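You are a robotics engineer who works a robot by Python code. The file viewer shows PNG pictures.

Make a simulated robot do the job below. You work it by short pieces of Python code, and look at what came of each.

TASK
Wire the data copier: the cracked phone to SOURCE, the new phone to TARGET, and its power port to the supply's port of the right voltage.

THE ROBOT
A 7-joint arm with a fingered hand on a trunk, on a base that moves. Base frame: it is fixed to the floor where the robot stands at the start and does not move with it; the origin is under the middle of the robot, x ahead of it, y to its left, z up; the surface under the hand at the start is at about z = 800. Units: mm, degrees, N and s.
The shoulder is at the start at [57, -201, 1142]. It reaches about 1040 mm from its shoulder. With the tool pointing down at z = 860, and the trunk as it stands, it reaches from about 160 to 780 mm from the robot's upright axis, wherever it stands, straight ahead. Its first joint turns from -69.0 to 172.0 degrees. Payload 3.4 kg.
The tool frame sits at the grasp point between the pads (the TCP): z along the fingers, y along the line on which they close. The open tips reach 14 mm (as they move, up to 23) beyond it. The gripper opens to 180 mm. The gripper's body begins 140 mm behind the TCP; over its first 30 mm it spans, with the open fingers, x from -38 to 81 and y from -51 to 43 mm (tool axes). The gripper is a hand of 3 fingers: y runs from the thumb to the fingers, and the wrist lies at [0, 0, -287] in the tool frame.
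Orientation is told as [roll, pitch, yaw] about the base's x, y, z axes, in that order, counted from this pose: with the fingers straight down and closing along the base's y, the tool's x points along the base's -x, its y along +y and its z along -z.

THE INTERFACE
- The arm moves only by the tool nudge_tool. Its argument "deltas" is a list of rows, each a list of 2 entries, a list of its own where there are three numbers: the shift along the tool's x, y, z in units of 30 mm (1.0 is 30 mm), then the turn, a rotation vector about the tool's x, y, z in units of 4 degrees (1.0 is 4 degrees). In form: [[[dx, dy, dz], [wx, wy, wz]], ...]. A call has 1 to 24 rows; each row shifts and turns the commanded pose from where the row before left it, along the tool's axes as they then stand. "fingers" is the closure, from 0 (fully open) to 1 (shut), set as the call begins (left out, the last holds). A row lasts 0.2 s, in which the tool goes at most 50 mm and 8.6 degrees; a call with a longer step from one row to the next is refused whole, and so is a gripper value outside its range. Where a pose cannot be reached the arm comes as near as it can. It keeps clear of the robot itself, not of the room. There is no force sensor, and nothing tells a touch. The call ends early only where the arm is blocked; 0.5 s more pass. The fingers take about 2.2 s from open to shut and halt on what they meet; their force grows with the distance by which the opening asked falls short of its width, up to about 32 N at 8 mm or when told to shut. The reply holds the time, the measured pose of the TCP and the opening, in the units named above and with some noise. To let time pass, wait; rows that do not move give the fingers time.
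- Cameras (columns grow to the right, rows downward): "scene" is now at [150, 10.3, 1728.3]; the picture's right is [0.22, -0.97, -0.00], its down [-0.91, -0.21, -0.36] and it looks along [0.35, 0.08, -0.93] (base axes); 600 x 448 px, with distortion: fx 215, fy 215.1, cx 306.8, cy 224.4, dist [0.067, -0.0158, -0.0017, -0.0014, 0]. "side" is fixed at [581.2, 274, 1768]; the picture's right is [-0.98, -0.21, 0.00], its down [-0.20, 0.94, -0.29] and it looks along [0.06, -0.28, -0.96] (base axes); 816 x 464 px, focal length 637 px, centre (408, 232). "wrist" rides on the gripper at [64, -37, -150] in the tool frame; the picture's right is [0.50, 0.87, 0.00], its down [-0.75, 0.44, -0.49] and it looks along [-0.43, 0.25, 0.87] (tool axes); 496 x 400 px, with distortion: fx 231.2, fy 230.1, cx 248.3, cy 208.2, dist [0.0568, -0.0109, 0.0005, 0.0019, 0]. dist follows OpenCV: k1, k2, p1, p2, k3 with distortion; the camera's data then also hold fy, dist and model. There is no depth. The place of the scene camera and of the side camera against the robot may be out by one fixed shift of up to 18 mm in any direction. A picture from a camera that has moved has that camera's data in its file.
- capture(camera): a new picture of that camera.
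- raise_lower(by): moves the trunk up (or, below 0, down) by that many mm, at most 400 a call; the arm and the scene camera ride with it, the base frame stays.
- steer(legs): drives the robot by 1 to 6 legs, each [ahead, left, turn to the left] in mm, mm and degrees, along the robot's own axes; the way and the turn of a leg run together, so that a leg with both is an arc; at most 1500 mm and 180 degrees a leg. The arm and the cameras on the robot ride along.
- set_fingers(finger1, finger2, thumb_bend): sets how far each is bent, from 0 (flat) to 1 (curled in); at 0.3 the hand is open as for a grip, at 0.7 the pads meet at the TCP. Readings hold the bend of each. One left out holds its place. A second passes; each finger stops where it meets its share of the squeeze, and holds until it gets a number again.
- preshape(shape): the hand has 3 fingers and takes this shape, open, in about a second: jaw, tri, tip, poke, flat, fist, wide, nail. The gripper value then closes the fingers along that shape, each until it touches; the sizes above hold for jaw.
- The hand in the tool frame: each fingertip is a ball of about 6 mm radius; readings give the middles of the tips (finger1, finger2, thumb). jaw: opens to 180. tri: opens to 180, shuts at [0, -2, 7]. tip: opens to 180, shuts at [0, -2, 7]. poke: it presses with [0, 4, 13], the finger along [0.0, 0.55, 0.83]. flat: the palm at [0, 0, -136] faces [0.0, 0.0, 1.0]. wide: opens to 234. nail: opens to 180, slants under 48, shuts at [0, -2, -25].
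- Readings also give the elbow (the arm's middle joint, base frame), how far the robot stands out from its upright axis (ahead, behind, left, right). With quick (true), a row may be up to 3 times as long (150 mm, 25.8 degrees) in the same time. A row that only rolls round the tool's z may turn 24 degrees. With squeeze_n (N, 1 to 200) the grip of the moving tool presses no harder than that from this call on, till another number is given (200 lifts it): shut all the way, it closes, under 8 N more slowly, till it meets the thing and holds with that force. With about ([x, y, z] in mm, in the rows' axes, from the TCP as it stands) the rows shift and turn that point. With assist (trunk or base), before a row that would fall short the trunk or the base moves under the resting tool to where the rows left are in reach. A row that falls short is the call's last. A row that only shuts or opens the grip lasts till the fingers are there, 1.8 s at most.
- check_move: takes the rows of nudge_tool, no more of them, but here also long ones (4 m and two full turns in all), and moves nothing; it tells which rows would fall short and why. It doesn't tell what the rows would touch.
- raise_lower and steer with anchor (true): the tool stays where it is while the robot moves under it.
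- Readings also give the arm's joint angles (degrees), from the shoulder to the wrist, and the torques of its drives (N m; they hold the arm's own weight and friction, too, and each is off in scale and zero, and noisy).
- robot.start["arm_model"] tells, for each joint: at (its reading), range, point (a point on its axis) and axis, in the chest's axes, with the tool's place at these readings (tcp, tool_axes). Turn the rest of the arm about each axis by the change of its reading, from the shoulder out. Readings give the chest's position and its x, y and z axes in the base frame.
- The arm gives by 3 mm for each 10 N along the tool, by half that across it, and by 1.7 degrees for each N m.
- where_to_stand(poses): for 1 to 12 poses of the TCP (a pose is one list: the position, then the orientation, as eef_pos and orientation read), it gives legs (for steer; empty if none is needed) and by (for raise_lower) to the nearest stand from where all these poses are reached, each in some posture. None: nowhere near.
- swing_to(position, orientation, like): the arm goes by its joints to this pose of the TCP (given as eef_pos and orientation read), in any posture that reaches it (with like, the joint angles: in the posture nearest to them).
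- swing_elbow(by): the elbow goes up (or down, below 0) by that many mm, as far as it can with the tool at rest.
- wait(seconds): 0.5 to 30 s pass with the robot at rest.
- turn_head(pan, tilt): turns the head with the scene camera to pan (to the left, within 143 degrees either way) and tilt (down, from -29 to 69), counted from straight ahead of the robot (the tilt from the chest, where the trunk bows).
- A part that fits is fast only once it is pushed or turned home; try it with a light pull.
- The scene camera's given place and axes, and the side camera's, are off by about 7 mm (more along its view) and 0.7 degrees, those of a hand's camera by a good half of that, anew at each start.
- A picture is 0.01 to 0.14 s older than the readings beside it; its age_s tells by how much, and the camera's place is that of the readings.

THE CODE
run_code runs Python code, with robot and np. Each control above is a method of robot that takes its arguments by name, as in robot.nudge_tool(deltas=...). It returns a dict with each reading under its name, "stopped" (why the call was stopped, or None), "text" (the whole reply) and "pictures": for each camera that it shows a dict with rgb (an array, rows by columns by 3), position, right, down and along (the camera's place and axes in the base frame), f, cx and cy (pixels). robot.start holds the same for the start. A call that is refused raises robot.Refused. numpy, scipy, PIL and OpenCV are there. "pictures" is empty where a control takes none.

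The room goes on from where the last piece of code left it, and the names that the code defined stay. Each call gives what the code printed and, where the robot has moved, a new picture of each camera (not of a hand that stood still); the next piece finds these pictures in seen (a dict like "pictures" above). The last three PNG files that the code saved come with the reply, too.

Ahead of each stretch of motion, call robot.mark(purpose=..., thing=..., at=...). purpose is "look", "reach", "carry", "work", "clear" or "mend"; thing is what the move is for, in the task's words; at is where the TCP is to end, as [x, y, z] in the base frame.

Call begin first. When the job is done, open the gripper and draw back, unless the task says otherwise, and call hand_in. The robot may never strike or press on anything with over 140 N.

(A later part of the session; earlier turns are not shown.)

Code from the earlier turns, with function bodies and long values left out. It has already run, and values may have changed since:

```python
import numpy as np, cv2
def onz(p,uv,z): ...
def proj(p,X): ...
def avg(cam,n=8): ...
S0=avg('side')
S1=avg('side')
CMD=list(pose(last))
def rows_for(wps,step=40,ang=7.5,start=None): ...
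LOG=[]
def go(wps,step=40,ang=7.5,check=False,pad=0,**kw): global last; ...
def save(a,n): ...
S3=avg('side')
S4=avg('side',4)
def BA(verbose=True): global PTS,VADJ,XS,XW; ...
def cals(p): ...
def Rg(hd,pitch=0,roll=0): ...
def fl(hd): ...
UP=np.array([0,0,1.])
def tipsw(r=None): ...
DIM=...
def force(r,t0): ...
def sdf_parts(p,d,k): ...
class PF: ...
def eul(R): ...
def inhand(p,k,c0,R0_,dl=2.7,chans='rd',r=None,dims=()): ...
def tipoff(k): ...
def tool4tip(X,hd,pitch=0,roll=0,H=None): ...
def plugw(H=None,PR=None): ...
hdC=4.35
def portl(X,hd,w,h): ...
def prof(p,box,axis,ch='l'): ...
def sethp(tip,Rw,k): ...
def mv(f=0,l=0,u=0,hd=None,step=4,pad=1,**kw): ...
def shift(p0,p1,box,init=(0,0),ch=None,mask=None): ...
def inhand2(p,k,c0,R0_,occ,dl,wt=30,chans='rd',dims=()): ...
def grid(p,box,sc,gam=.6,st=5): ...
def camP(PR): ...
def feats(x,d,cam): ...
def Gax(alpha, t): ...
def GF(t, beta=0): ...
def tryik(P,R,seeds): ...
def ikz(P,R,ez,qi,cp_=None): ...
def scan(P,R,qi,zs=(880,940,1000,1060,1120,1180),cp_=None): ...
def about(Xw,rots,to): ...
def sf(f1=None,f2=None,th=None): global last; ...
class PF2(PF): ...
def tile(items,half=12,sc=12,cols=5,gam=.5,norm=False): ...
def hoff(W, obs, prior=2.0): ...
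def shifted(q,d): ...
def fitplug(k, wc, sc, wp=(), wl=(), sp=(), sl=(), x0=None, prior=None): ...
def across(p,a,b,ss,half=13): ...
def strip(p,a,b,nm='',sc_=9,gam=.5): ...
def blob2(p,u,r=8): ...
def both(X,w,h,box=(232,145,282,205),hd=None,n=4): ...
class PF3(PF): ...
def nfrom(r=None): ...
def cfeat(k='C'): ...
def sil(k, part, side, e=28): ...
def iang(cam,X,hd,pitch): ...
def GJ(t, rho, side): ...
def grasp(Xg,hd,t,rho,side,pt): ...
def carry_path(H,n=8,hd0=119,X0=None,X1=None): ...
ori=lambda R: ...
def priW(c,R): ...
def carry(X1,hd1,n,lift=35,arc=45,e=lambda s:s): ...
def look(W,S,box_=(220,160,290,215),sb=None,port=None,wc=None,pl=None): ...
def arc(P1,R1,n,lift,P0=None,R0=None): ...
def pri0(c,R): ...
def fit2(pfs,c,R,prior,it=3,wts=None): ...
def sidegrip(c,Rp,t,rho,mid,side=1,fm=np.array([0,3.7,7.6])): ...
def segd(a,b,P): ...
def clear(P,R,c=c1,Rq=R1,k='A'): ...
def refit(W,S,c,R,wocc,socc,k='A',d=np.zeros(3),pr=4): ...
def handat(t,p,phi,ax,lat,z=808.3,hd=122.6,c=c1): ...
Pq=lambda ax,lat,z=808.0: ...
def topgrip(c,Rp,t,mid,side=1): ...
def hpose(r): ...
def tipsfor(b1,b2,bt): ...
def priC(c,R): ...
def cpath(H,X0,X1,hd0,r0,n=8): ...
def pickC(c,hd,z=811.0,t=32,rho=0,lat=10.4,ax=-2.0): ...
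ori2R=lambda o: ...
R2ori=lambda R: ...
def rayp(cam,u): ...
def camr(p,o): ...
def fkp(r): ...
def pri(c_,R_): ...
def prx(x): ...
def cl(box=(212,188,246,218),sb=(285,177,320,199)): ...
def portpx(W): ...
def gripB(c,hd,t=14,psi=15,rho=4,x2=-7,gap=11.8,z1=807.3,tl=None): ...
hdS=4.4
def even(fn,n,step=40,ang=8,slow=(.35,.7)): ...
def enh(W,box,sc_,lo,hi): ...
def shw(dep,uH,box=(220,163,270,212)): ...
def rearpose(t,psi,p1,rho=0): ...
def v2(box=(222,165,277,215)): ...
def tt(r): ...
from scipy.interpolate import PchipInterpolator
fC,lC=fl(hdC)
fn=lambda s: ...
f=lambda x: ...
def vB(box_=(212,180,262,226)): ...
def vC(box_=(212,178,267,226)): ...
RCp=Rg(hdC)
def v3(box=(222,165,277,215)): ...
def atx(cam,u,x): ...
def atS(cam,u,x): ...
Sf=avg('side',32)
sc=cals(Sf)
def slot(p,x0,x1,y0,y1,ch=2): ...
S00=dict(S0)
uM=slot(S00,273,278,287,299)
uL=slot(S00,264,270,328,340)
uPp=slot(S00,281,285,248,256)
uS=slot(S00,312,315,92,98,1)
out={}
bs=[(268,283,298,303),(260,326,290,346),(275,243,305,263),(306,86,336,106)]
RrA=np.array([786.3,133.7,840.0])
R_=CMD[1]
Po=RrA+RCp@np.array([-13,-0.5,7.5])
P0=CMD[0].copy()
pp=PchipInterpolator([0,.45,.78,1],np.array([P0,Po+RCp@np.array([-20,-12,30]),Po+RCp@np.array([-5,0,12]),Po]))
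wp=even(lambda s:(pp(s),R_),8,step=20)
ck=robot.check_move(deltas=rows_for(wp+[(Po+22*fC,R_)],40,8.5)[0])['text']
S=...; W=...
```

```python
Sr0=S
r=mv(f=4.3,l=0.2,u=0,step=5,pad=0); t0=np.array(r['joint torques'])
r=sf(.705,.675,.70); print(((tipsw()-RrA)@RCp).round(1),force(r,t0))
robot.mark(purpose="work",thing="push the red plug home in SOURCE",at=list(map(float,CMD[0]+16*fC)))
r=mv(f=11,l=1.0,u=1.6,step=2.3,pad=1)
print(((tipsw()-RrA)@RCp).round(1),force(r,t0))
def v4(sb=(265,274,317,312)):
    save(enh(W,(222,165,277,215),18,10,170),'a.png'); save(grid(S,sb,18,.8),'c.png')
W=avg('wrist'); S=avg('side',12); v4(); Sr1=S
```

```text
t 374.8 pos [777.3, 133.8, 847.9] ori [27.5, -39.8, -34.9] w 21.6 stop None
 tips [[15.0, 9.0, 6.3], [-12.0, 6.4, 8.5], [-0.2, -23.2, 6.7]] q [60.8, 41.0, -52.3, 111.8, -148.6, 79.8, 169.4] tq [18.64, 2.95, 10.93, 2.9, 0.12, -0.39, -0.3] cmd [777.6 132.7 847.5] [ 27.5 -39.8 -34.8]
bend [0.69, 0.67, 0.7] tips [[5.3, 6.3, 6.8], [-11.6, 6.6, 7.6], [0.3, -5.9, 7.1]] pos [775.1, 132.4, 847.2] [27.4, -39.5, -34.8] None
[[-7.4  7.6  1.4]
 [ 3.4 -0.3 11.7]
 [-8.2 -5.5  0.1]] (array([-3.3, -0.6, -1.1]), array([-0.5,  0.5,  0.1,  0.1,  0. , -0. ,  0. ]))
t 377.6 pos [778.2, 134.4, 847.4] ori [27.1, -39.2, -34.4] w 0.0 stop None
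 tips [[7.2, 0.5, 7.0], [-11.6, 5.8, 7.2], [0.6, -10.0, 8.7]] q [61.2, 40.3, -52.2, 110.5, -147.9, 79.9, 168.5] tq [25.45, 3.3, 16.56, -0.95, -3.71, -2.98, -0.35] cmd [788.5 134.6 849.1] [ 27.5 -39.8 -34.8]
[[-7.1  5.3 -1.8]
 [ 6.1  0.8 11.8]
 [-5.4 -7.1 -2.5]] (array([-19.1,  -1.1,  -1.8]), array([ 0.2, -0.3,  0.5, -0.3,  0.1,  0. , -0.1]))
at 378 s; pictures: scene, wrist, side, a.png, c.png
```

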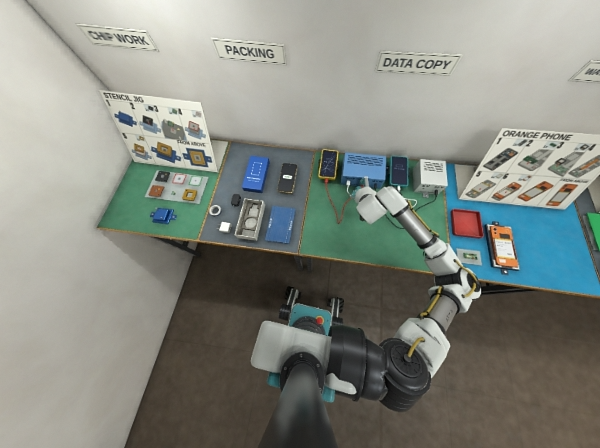

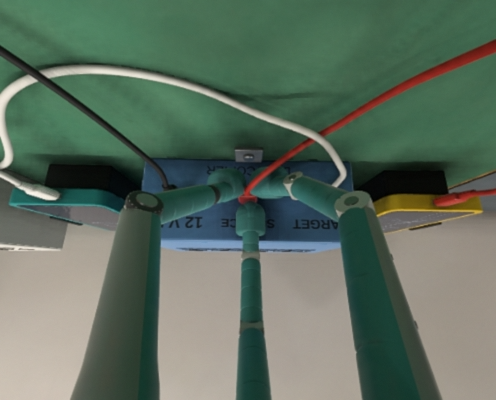

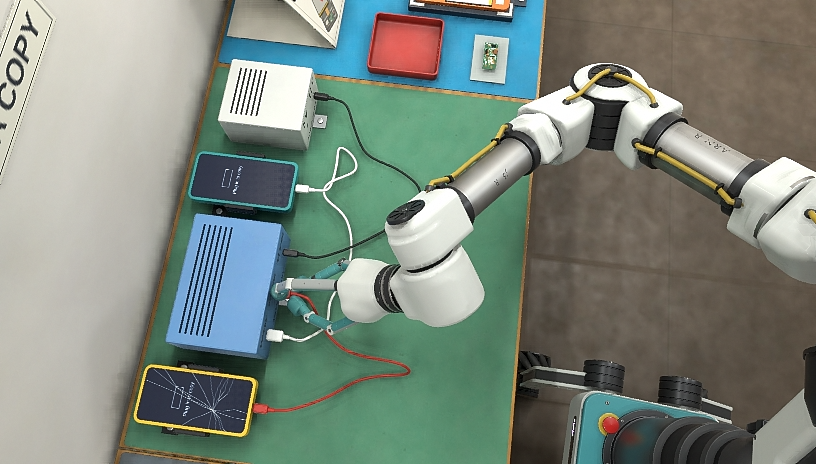

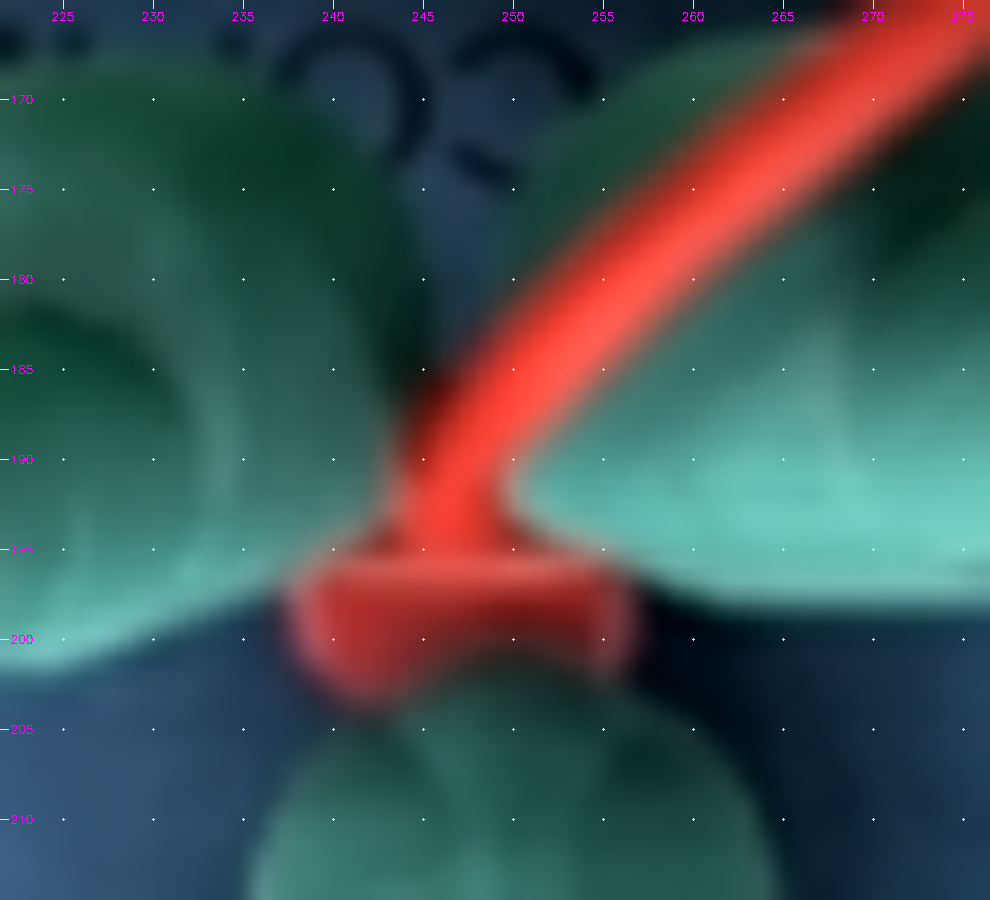

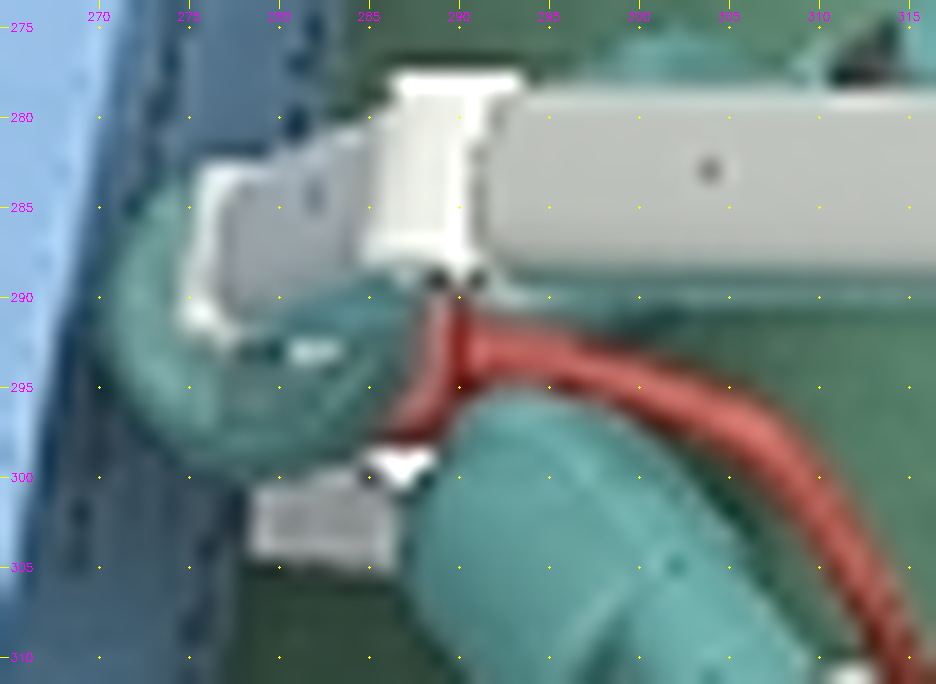

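```python
r=go([(CMD[0]+1*fC+1.5*lC+1.6*UP,CMD[1]),(CMD[0]+6*fC+2.8*lC+2.6*UP,CMD[1])],step=2,pad=1)
print(((tipsw()-RrA)@RCp).round(1),force(r,t0))
W=avg('wrist'); S=avg('side',12); v4(); Sr2=S
for p in (Sf,Sr1,Sr2): print(p['f32'][290:298,286:296,0].round().astype(int))
```

```text
t 379.1 pos [780.2, 137.7, 850.0] ori [26.5, -38.8, -34.4] w 0.0 stop None
 tips [[7.6, -2.2, 6.1], [-11.6, 5.8, 7.2], [-0.2, -12.9, 7.5]] q [61.7, 39.3, -52.2, 109.5, -147.6, 80.7, 168.2] tq [29.44, 2.9, 19.49, -2.39, -6.0, -4.74, -0.42] cmd [794.3 137.8 851.7] [ 27.5 -39.8 -34.8]
[[-6.8  6.2  0.2]
 [ 8.4  3.8 14.3]
 [-4.7 -6.9  0.4]] (array([-30. ,  -2.2,  -3.4]), array([-0.1, -0.7,  0.4, -0.2,  0. ,  0. , -0.1]))
[[211 215 210 204 164 108  80  59  59  64]
 [207 210 212 218 172 104 192 133 102  66]
 [208 209 210 226 158 117 231 246 241  91]
 [208 208 208 228 146 178 175 156 159 153]
 [212 212 235 224 145 206 210 207 207 210]
 [213 215 209 219 131 164 151 172 188 202]
 [216 221 190 204 107 156 144 157 113 128]
 [204 216 198 159  99 221 220 237  83 101]]
[[ 56  68  86 116  88 119 145 155 124 106]
 [ 69  74  84 154  94 111 106 105  96  80]
 [ 54  67 102 155 108 147 142 139 134 120]
 [ 54  71 103 157 115 186 177 179 173 169]
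 [ 41  69 111 145 106 139 125 136 148 158]
 [ 47  73 136 130  72  67 101 104 111  95]
 [ 60 118 148 108  81  98  98 101 108 110]
 [ 77 105  98  69  92  76  83  93  94  86]]
[[111 229 153 166  86  77  80  83  87  88]
 [117 100 110 160 205 152 136  94  93  90]
 [116 147 165 146  74 135 112 110 108  99]
 [133 163 187 155 138 189 181 174 168 166]
 [118 162 193 141 135 160 156 162 171 177]
 [117 161 203 118  75  76 110 112 101  86]
 [123 196 173  91  92 102 105 107 115 109]
 [134 142 124  73  89  87  95  96  89  86]]
at 379 s; pictures: scene, wrist, side, a.png, c.png
```

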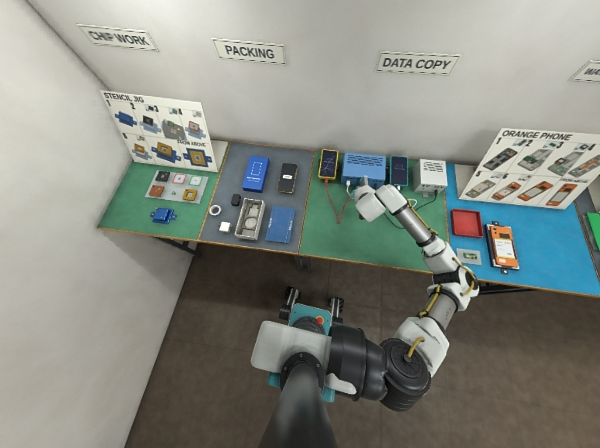

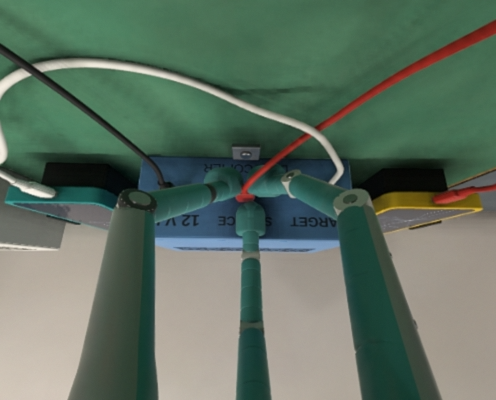

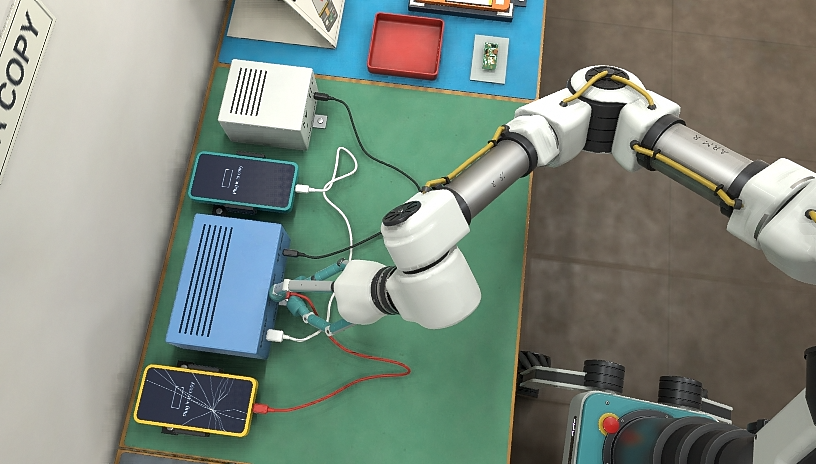

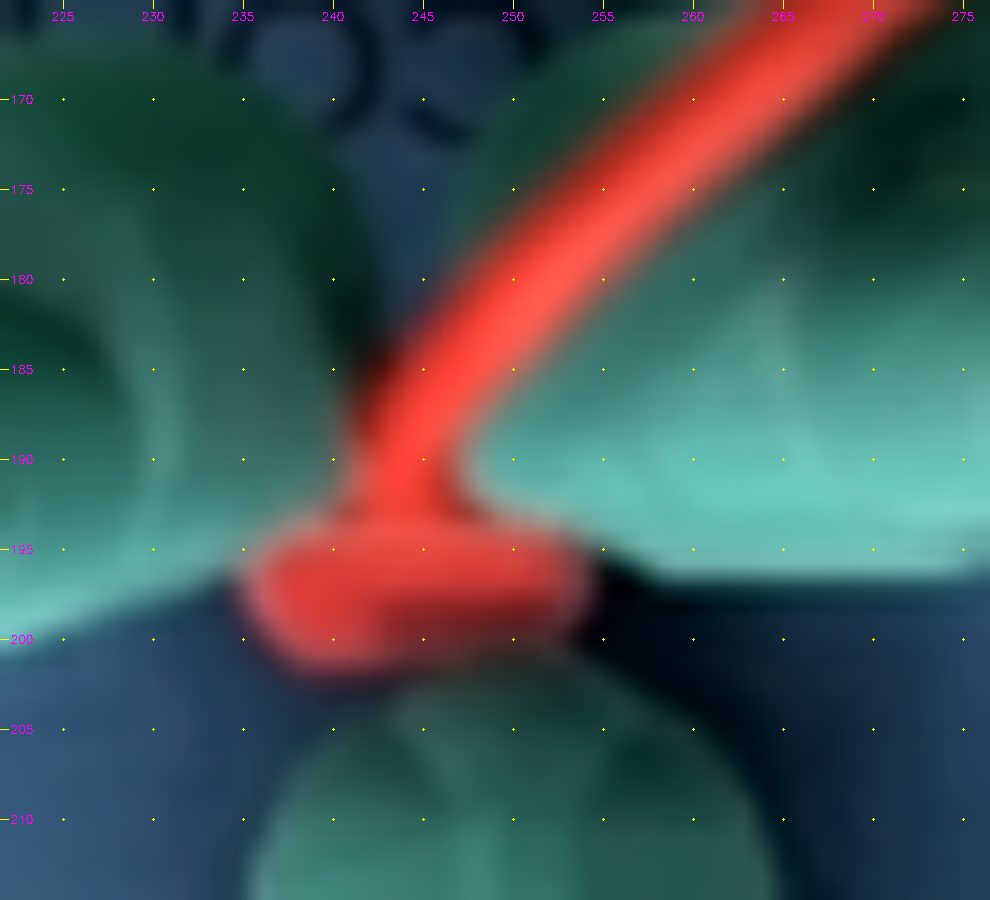

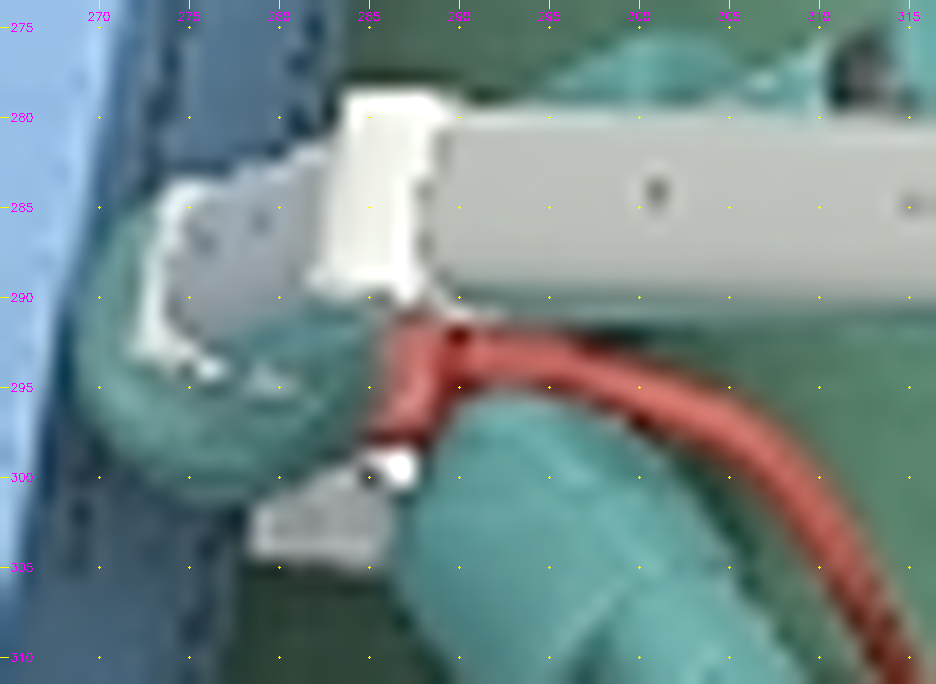

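```python
R_=CMD[1]; Pu=np.array([779.5,133.3,847.6]); Pout=Pu-26*fC+24*UP
robot.mark(purpose="clear",thing="red plug in SOURCE",at=list(map(float,Pout)))
r=go([(Pu,R_)],step=5.5); print(force(r,t0))
r=sf(.655,.67,.63)
r=go([(Pu-4*fC+4*UP,R_),(Pu-14*fC+15*UP,R_),(Pout,R_)],step=25)
S=avg('side',32); Sr3=S
b=(268,283,300,303); save(np.vstack([grid(Sf,b,26,.9),grid(S,b,26,.9)]),'c.png')
for p in (Sf,S): print(p['f32'][288:298,272:279,1].round().astype(int))
h=out['red A'][0]
for p in (Sf,S):
    c0=h-11.75*fC; ps=PF3(p,sc,'A',c0,Rg(hdC),chans='rd')
    c,R=fit2([ps],c0,Rg(hdC),lambda c,R:np.array([(c[2]-840.6)/.1,eul(R)[1]/1,eul(R)[2]/1,(eul(R)[0]-hdC)/3])); print('gap',(h-c)@fC-10.75)
```

```text
t 380.4 pos [777.8, 135.9, 846.9] ori [27.4, -39.7, -34.7] w 0.0 stop None
 tips [[5.5, 1.5, 7.4], [-11.6, 5.8, 7.2], [-0.3, -9.3, 6.5]] q [60.5, 40.5, -51.9, 111.4, -148.7, 79.9, 168.8] tq [19.9, 4.65, 12.92, 2.49, -1.03, -0.88, -0.29] cmd [779.5 133.3 847.6] [ 27.5 -39.8 -34.8]
(array([-3.5,  1. , -2.2]), array([-1.2,  0.8,  0. ,  0.2, -0. , -0. ,  0. ]))
bend [0.65, 0.67, 0.63] tips [[16.3, 9.4, 7.5], [-11.6, 5.8, 7.2], [0.8, -22.4, 7.1]] pos [778.9, 133.6, 847.7] [27.6, -39.7, -35.0] None
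t 382.5 pos [753.2, 131.0, 872.5] ori [27.7, -39.8, -35.0] w 19.9 stop None
 tips [[16.3, 9.4, 7.5], [-11.6, 5.8, 7.2], [0.8, -22.4, 7.1]] q [61.6, 42.6, -51.2, 116.8, -146.8, 83.7, 170.8] tq [17.91, 3.92, 10.89, 2.98, 0.27, -0.23, -0.2] cmd [753.6 131.3 871.6] [ 27.5 -39.8 -34.8]
[[ 47  95  92  95  50  68  70]
 [ 52  89  69 149  47  84  90]
 [ 75  87  71 251  50  85  84]
 [ 96  81  71 200  56  86  83]
 [ 94  72  93  84  47  87  83]
 [ 91  80 121  91  66  87  84]
 [ 89  74 154  43  64  87  83]
 [ 90  75 169  41  90  88  86]
 [ 86  81  81  38  87  78  87]
 [ 84  69  59  57  38  35  38]]
[[ 50 101  91  82  43  77  73]
 [ 53  93  80 213  65  92  93]
 [ 74  91  73  69  46  88  88]
 [ 95  83  86 105  68  89  87]
 [ 92  73 112  51  64  88  87]
 [ 89  74  93  37  91  88  84]
 [ 87  77 249  69  88  87  84]
 [ 89  72  73  40  90  90  88]
 [ 90  82  50  56  90  79  87]
 [ 87  73  63  37  36  35  37]]
[796.4  134.27 840.61] [ 5.29 -2.99  1.54]
gap 1.303664371283352
[797.39 134.17 840.61] [ 2.99 -6.34 -3.61]
gap 0.3258108445722936
at 383 s; pictures: scene, wrist, side, c.png
```

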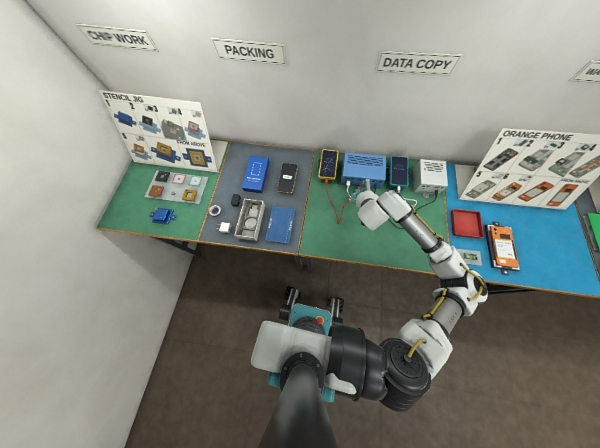

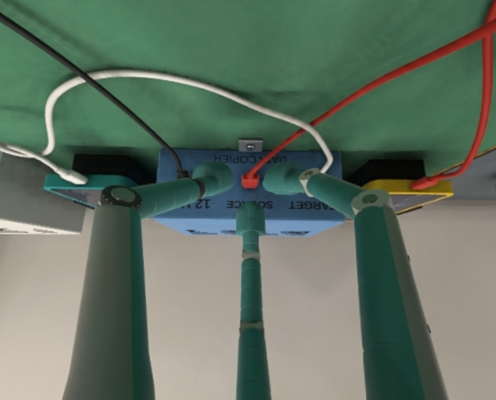

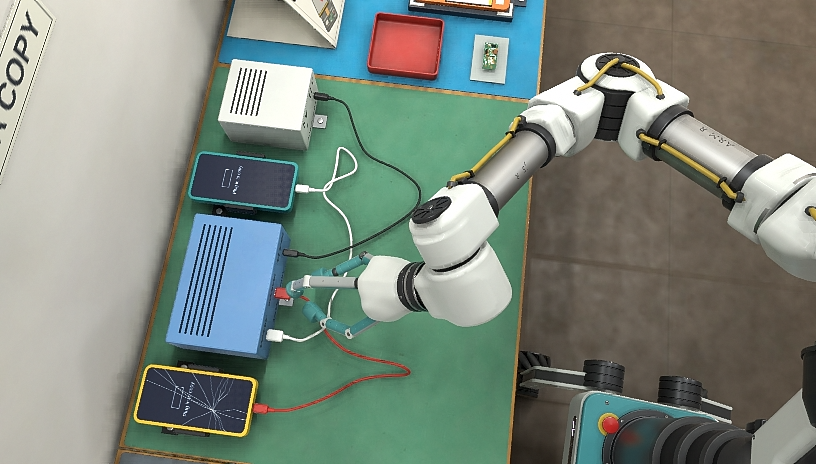

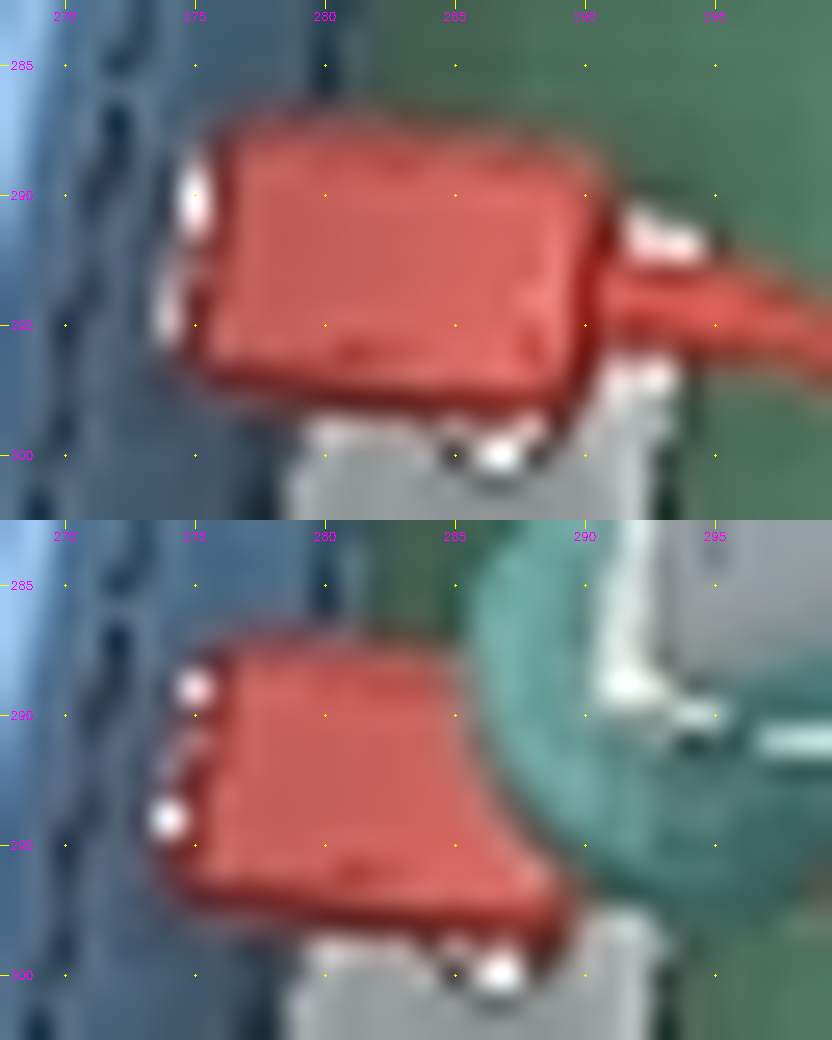

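```python
def front(p,rows,x0,x1,fn):
    o=[]
    for y in rows:
        v=fn(p['f32'][y,x0:x1]); lo=np.median(v[:2]); hi=np.median(v[-3:]); cov=np.clip((v-lo)/(hi-lo),0,1); o.append(x1-.5-cov.sum())
    return np.round(o,2)
rd=lambda a:a[:,0]-a[:,1]
a=front(Sf,range(289,297),271,281,rd); b=front(Sr3,range(289,297),271,281,rd); print(a,b,(a-b).mean()*1.49)
for nm,k in (('red','red A'),('white','white A')):
    h=out[k][0]; print(nm,[proj(sc,h-fC*x+UP*4).round(2) for x in (0,21.5)])
print(np.arange(278,287)); print(Sf['f32'][332:341,278:287,1].round().astype(int))
print(np.arange(263,272)); print(Sf['f32'][329:341,263:272,0].round().astype(int))
```

```text
[275.72 275.7  275.3  275.01 274.79 274.66 274.64 274.8 ] [275.39 275.09 274.81 274.6  274.47 274.56 274.21 274.32] 0.590415
red [array([274.16, 291.48]), array([288.61, 293.38])]
white [array([265.77, 334.57]), array([280.49, 336.54])]
[278 279 280 281 282 283 284 285 286]
[[251 254 250 255 255 137  92 104 106]
 [247 250 249 255 241 122  80  93  97]
 [249 249 248 255 208 199 147  76  79]
 [248 249 254 255 168 227 224 236 203]
 [248 247 253 254 168 255 246 252 254]
 [251 251 249 242 157 245 242 255 255]
 [252 251 255 228 133 204 219 220 230]
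 [241 246 255 212 153  65  68  96  97]
 [230 241 248 186 149  81  87  85  84]]
[263 264 265 266 267 268 269 270 271]
[[ 69  53  72  55  56  74 150 140 145]
 [ 41  53  70  61  95 208 231 231 238]
 [ 29  40  69  56 188 204 215 226 225]
 [ 34  78  70  51 161 202 215 223 223]
 [ 41  82  64  36 184 211 219 223 223]
 [ 51  78  55  73 184 203 220 221 224]
 [ 57  77  63 160 181 212 224 221 223]
 [ 70  70  59 186 199 212 223 220 223]
 [ 75  71  55 165 189 218 224 222 224]
 [ 82  66  65 210 194 219 219 217 214]
 [ 83  69  51 101 171 167 177 186 199]
 [ 75  64  53  45  75 140 154 152 172]]
at 383 s; pictures: none, as the robot has not moved
```

```python
bs=[(244,398,274,418),(287,178,317,198)]
save(np.vstack([np.hstack([grid(S00,b,24,.6),grid(Sf,b,24,.6)]) for b in bs]),'a.png')
for p in (S00,Sf): print(np.arange(248,258)); print(p['f32'][403:413,248:258,0].round().astype(int)); 
for p in (S00,Sf): print(np.arange(290,300)); print(p['f32'][183:193,290:300,1].round().astype(int)); 
```

```text
[248 249 250 251 252 253 254 255 256 257]
[[ 49 214 254 255 162 120 124  31  38  38]
 [ 50 246 249 255 119  84  85  30  36  36]
 [ 55 255 247 240 121  78  62  32  35  37]
 [124 255 248 236 116  98  25  33  34  36]
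 [115 255 251 225 105  99  26  34  37  40]
 [214 252 255 159  86 115  28  32  36  39]
 [246 248 255 121  69  82  27  33  35  44]
 [255 246 246 112  80  53  28  34  34  50]
 [255 247 239 107 108  55  31  34  33  55]
 [255 249 233 113 131  29  33  39  33  59]]
[248 249 250 251 252 253 254 255 256 257]
[[ 50 220 254 255 137  89 140 122 160 147]
 [ 50 252 252 255  83  90 136 177 169 162]
 [ 55 255 252 255  84 109 172 200 196 206]
 [127 255 253 252  81 123 190 214 221 222]
 [119 255 255 232 103 133 186 214 216 217]
 [218 254 255 159 121 137 211 213 217 217]
 [251 252 255 109 111 171 212 219 219 217]
 [255 250 255 104  99 157 199 196 211 219]
 [255 252 248  95 110 146 157 171 183 198]
 [255 254 241  95 111  80 146 162 141 147]]
[290 291 292 293 294 295 296 297 298 299]
[[ 67  71 180 188 189 103 110  83  90  94]
 [ 68  62 176 186 176 102 111  81  81  89]
 [ 64  63 195 188 174 107 107  77  80  89]
 [ 66 100 193 189 143 105 108  75  77  88]
 [ 63  96 190 192 124 104  72  72  73  83]
 [ 67 180 186 190 112  98  77  73  74  82]
 [ 67 174 184 184 110 127  61  73  75  87]
 [ 67 195 186 172 104 102  62  68  71  93]
 [104 192 189 143 117 126  64  70  71 101]
 [ 99 190 192 124 116  73  66  71  71 105]]
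[290 291 292 293 294 295 296 297 298 299]
[[ 66  70 179 186 185  76  82  74  78  80]
 [ 68  62 175 185 171  58  71 201 190 149]
 [ 64  62 194 188 139  92 255 255 255 255]
 [ 66  99 191 191  92 131 255 255 255 255]
 [ 63  95 189 194  55 144 255 255 255 255]
 [ 68 180 186 179  46 185 255 255 255 255]
 [ 67 173 184 182  53 210 255 255 255 255]
 [ 67 193 186 157  91 186 255 255 255 255]
 [103 191 190 120  71 105 171 159 170 183]
 [ 98 190 195 100  76  42  70 116 131 129]]
at 383 s; pictures: a.png
```

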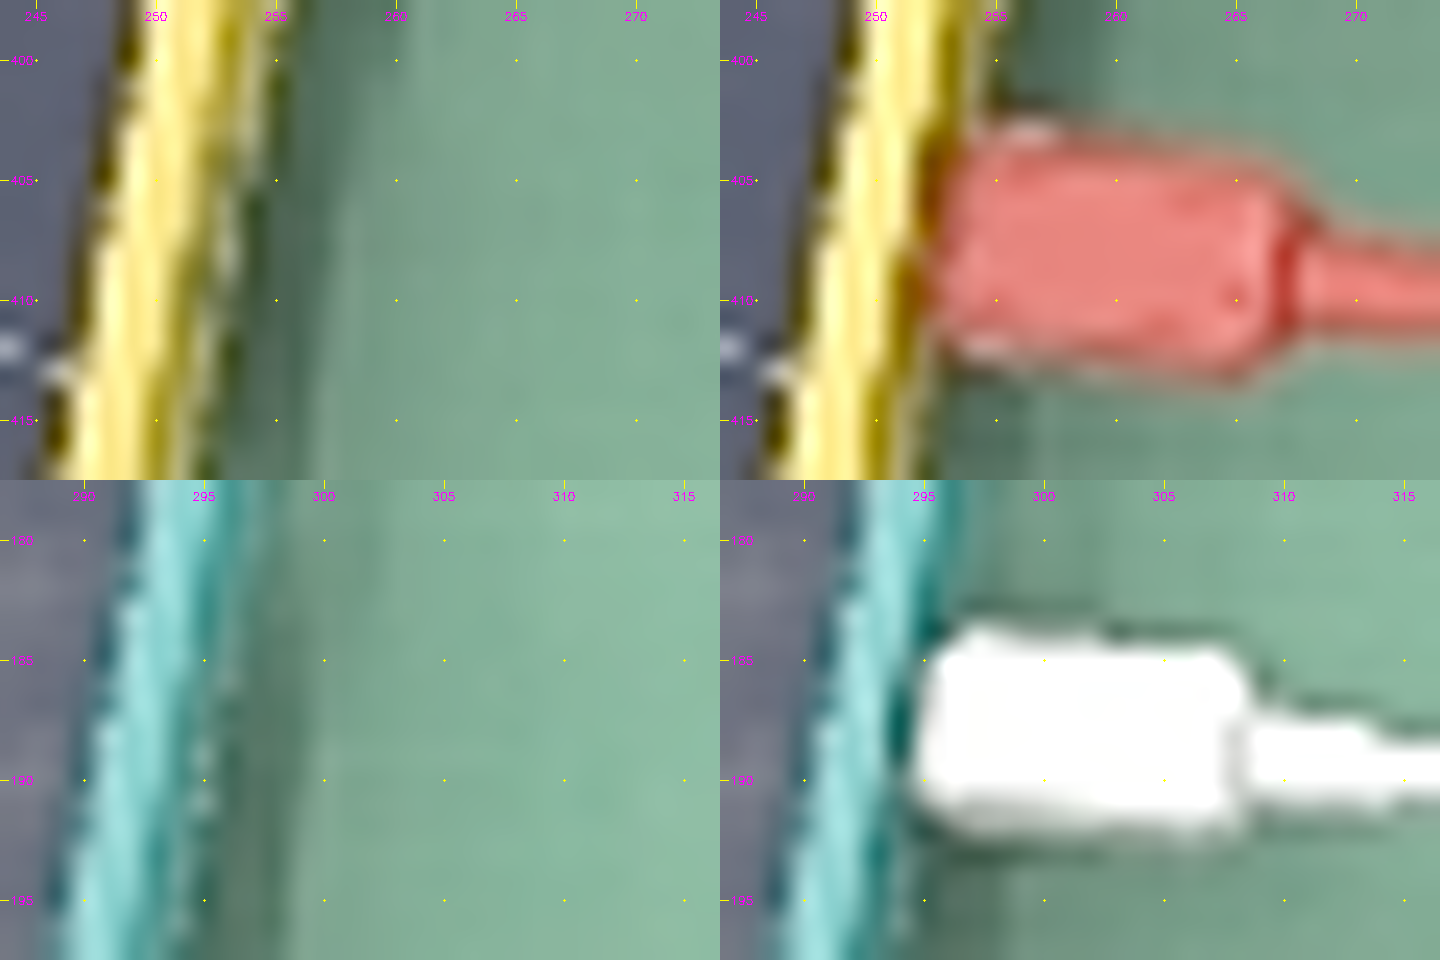

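```python
R_=CMD[1]; Pw=np.array([772.7,195.0,848.3]); P0=CMD[0].copy(); RrW=RrA+np.array([-4.7,62.35,0])
pp=PchipInterpolator([0,.45,.78,1],np.array([P0,Pw+RCp@np.array([-17,-18,26]),Pw+RCp@np.array([-6,0,12]),Pw]))
wp=even(lambda s:(pp(s),R_),8,step=20)
ck=robot.check_move(deltas=rows_for(wp+[(Pw+18*fC,R_)],40,8.5)[0])['text']; print(ck)
if 'every row' in ck:
    robot.mark(purpose="reach",thing="back of the white plug in TARGET",at=list(map(float,Pw)))
    r=go(wp,pad=1,squeeze_n=20); t0=np.array(r['joint torques'])
    W=avg('wrist'); S=avg('side',12)
    print(((tipsw()-RrW)@RCp).round(1))
    save(enh(W,(222,165,277,215),18,10,230),'a.png'); save(grid(S,(257,317,309,355),18,.8),'c.png')
```

```text
rows needed 4.243819152470365 per row 0.6957080577820272
every row is in reach
fingertips at the last pose, as now bent (base frame): [[788.0, 212.0, 837.0], [803.0, 197.0, 854.0], [789.0, 177.0, 837.0]]
t 384.7 pos [771.7, 195.5, 847.6] ori [27.5, -39.8, -34.8] w 19.9 stop None
 tips [[16.3, 9.4, 7.5], [-11.6, 5.8, 7.2], [0.8, -22.4, 7.1]] q [62.2, 32.8, -54.8, 110.8, -153.3, 85.2, 172.5] tq [18.5, 1.88, 10.51, 3.8, 0.08, -0.39, -0.21] cmd [772.7 195.  848.3] [ 27.5 -39.8 -34.8]
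[[-11.   16.3  -4.6]
 [  4.2  -0.4  12.2]
 [-12.6 -19.   -5.7]]
at 385 s; pictures: scene, wrist, side, a.png, c.png
```

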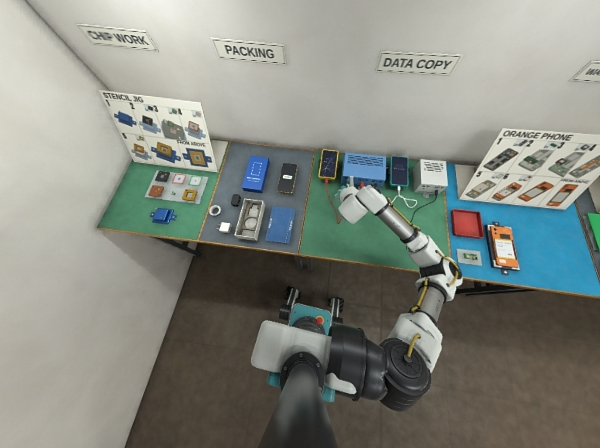

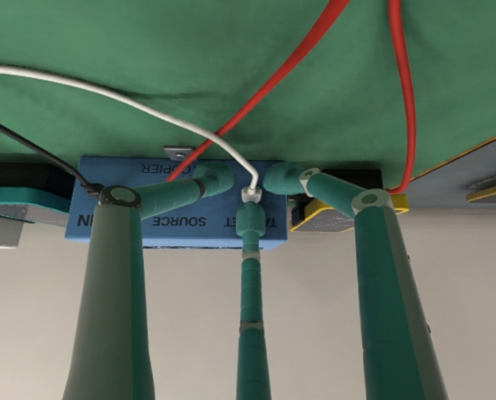

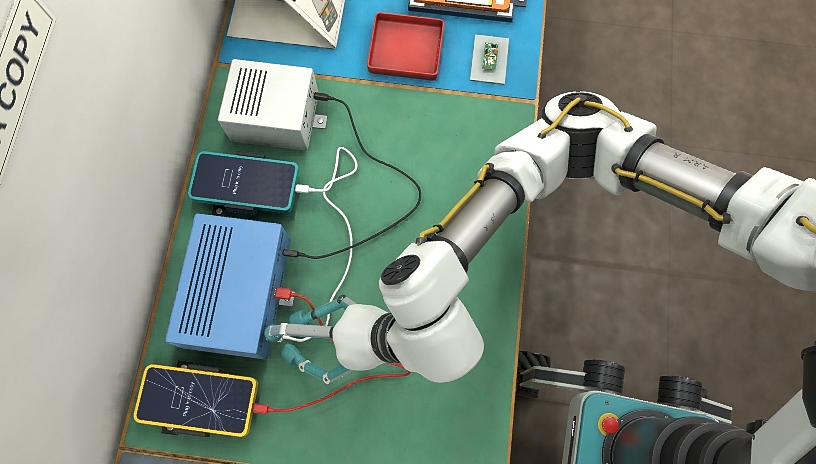

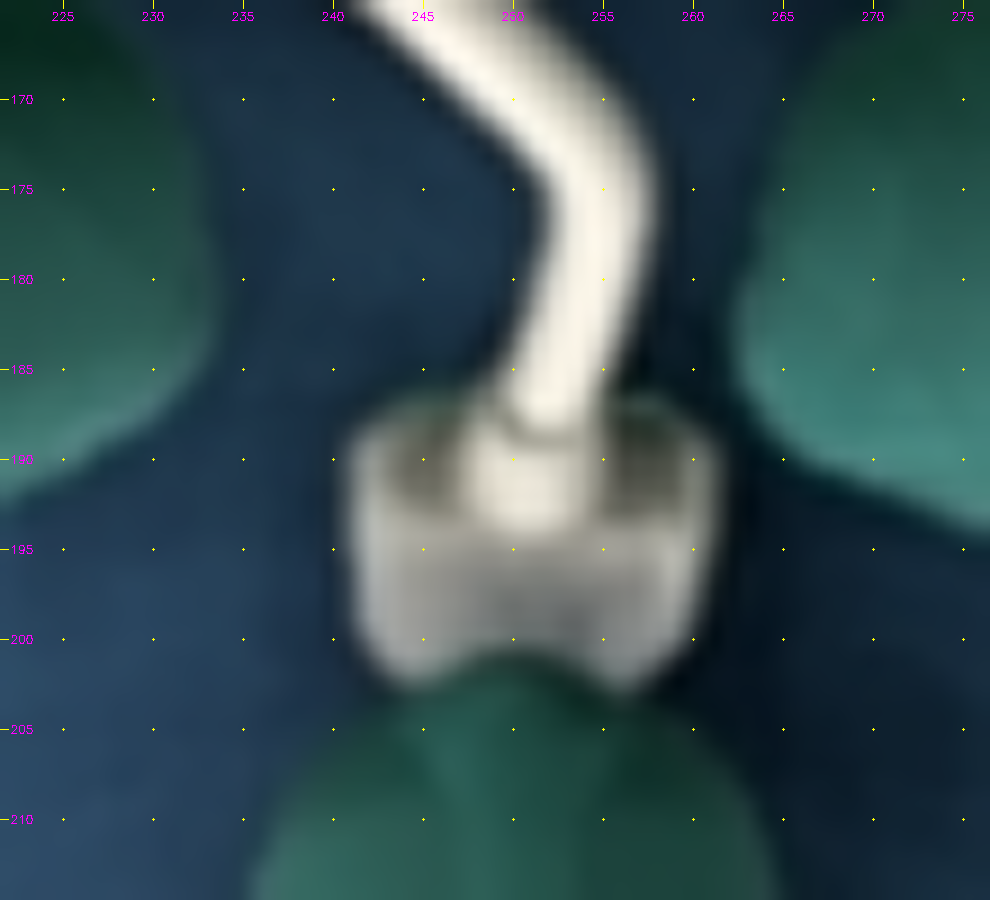

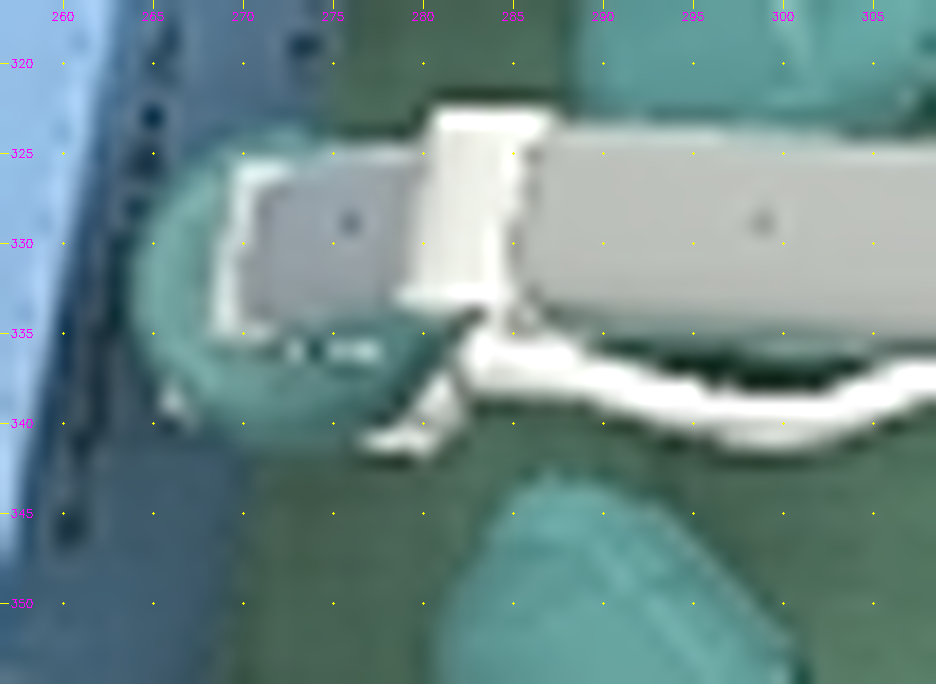

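```python
r=sf(.705,.675,.70); print(((tipsw()-RrW)@RCp).round(1),force(r,t0))
Sw0=avg('side',12)
robot.mark(purpose="work",thing="push the white plug home in TARGET",at=list(map(float,CMD[0]+14*fC)))
r=mv(f=14,l=2.0,u=3.0,step=2.4,pad=1)
print(((tipsw()-RrW)@RCp).round(1),force(r,t0))
W=avg('wrist'); S=avg('side',12); Sw1=S
save(enh(W,(222,165,277,215),18,10,230),'a.png'); save(grid(S,(257,317,309,355),18,.8),'c.png')
for p in (Sf,Sw0,Sw1): print(p['f32'][334:341,278:287,1].round().astype(int))
```

```text
bend [0.69, 0.67, 0.7] tips [[7.4, 5.3, 7.6], [-11.6, 5.8, 7.2], [0.7, -6.3, 7.9]] pos [768.6, 194.3, 847.2] [27.5, -39.7, -34.8] None
[[-10.2   7.5  -0.8]
 [  1.   -1.3  11.8]
 [ -9.8  -5.9  -0.9]] (array([-3.3,  0.6, -1.5]), array([ 0.2, -0.2,  0.4, -0.2,  0.1,  0. , -0.1]))
t 388.3 pos [773.6, 197.7, 850.2] ori [26.7, -39.0, -34.5] w 0.4 stop None
 tips [[7.8, 2.0, 7.6], [-11.6, 5.8, 7.2], [-0.3, -10.0, 10.5]] q [63.0, 31.5, -54.6, 108.7, -152.4, 85.8, 171.5] tq [27.88, 0.28, 16.67, -1.22, -4.81, -4.42, -0.35] cmd [786.5 198.1 851.3] [ 27.5 -39.8 -34.8]
[[-6.4  7.8  0.7]
 [ 6.3  1.6 14.5]
 [-3.5 -6.7 -0.4]] (array([-26.9,  -5.3,  -0.3]), array([ 1.4, -1.4,  0.5, -0.6,  0.1,  0.1, -0.1]))
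[[249 249 248 255 208 199 147  76  79]
 [248 249 254 255 168 227 224 236 203]
 [248 247 253 254 168 255 246 252 254]
 [251 251 249 242 157 245 242 255 255]
 [252 251 255 228 133 204 219 220 230]
 [241 246 255 212 153  65  68  96  97]
 [230 241 248 186 149  81  87  85  84]]
[[125 116 116 157 146 134 154 230 169]
 [109 112 113 108  81 110 147 117  46]
 [143 114  95  63  62 238 236 255 255]
 [100 112  74  63  90 212 192 202 215]
 [108  82  67  56 127 136 139 132 127]
 [ 80  67  59 148 110  85 100 115 140]
 [ 69  63 118 130 117  98 120 133 157]]
[[245 243 255 177 156 167 170 169 170]
 [254 255 252 202 148 133 142 150 154]
 [ 92  79 203  70 157 129  95  99  98]
 [ 71  58 210 204 145 204 207 207 180]
 [ 50 132 207 217 127 125 141 145 142]
 [ 90 204 186 203 107 121 136 138 132]
 [168 156 140 151 105 138 155 151 147]]
at 388 s; pictures: scene, wrist, side, a.png, c.png
```

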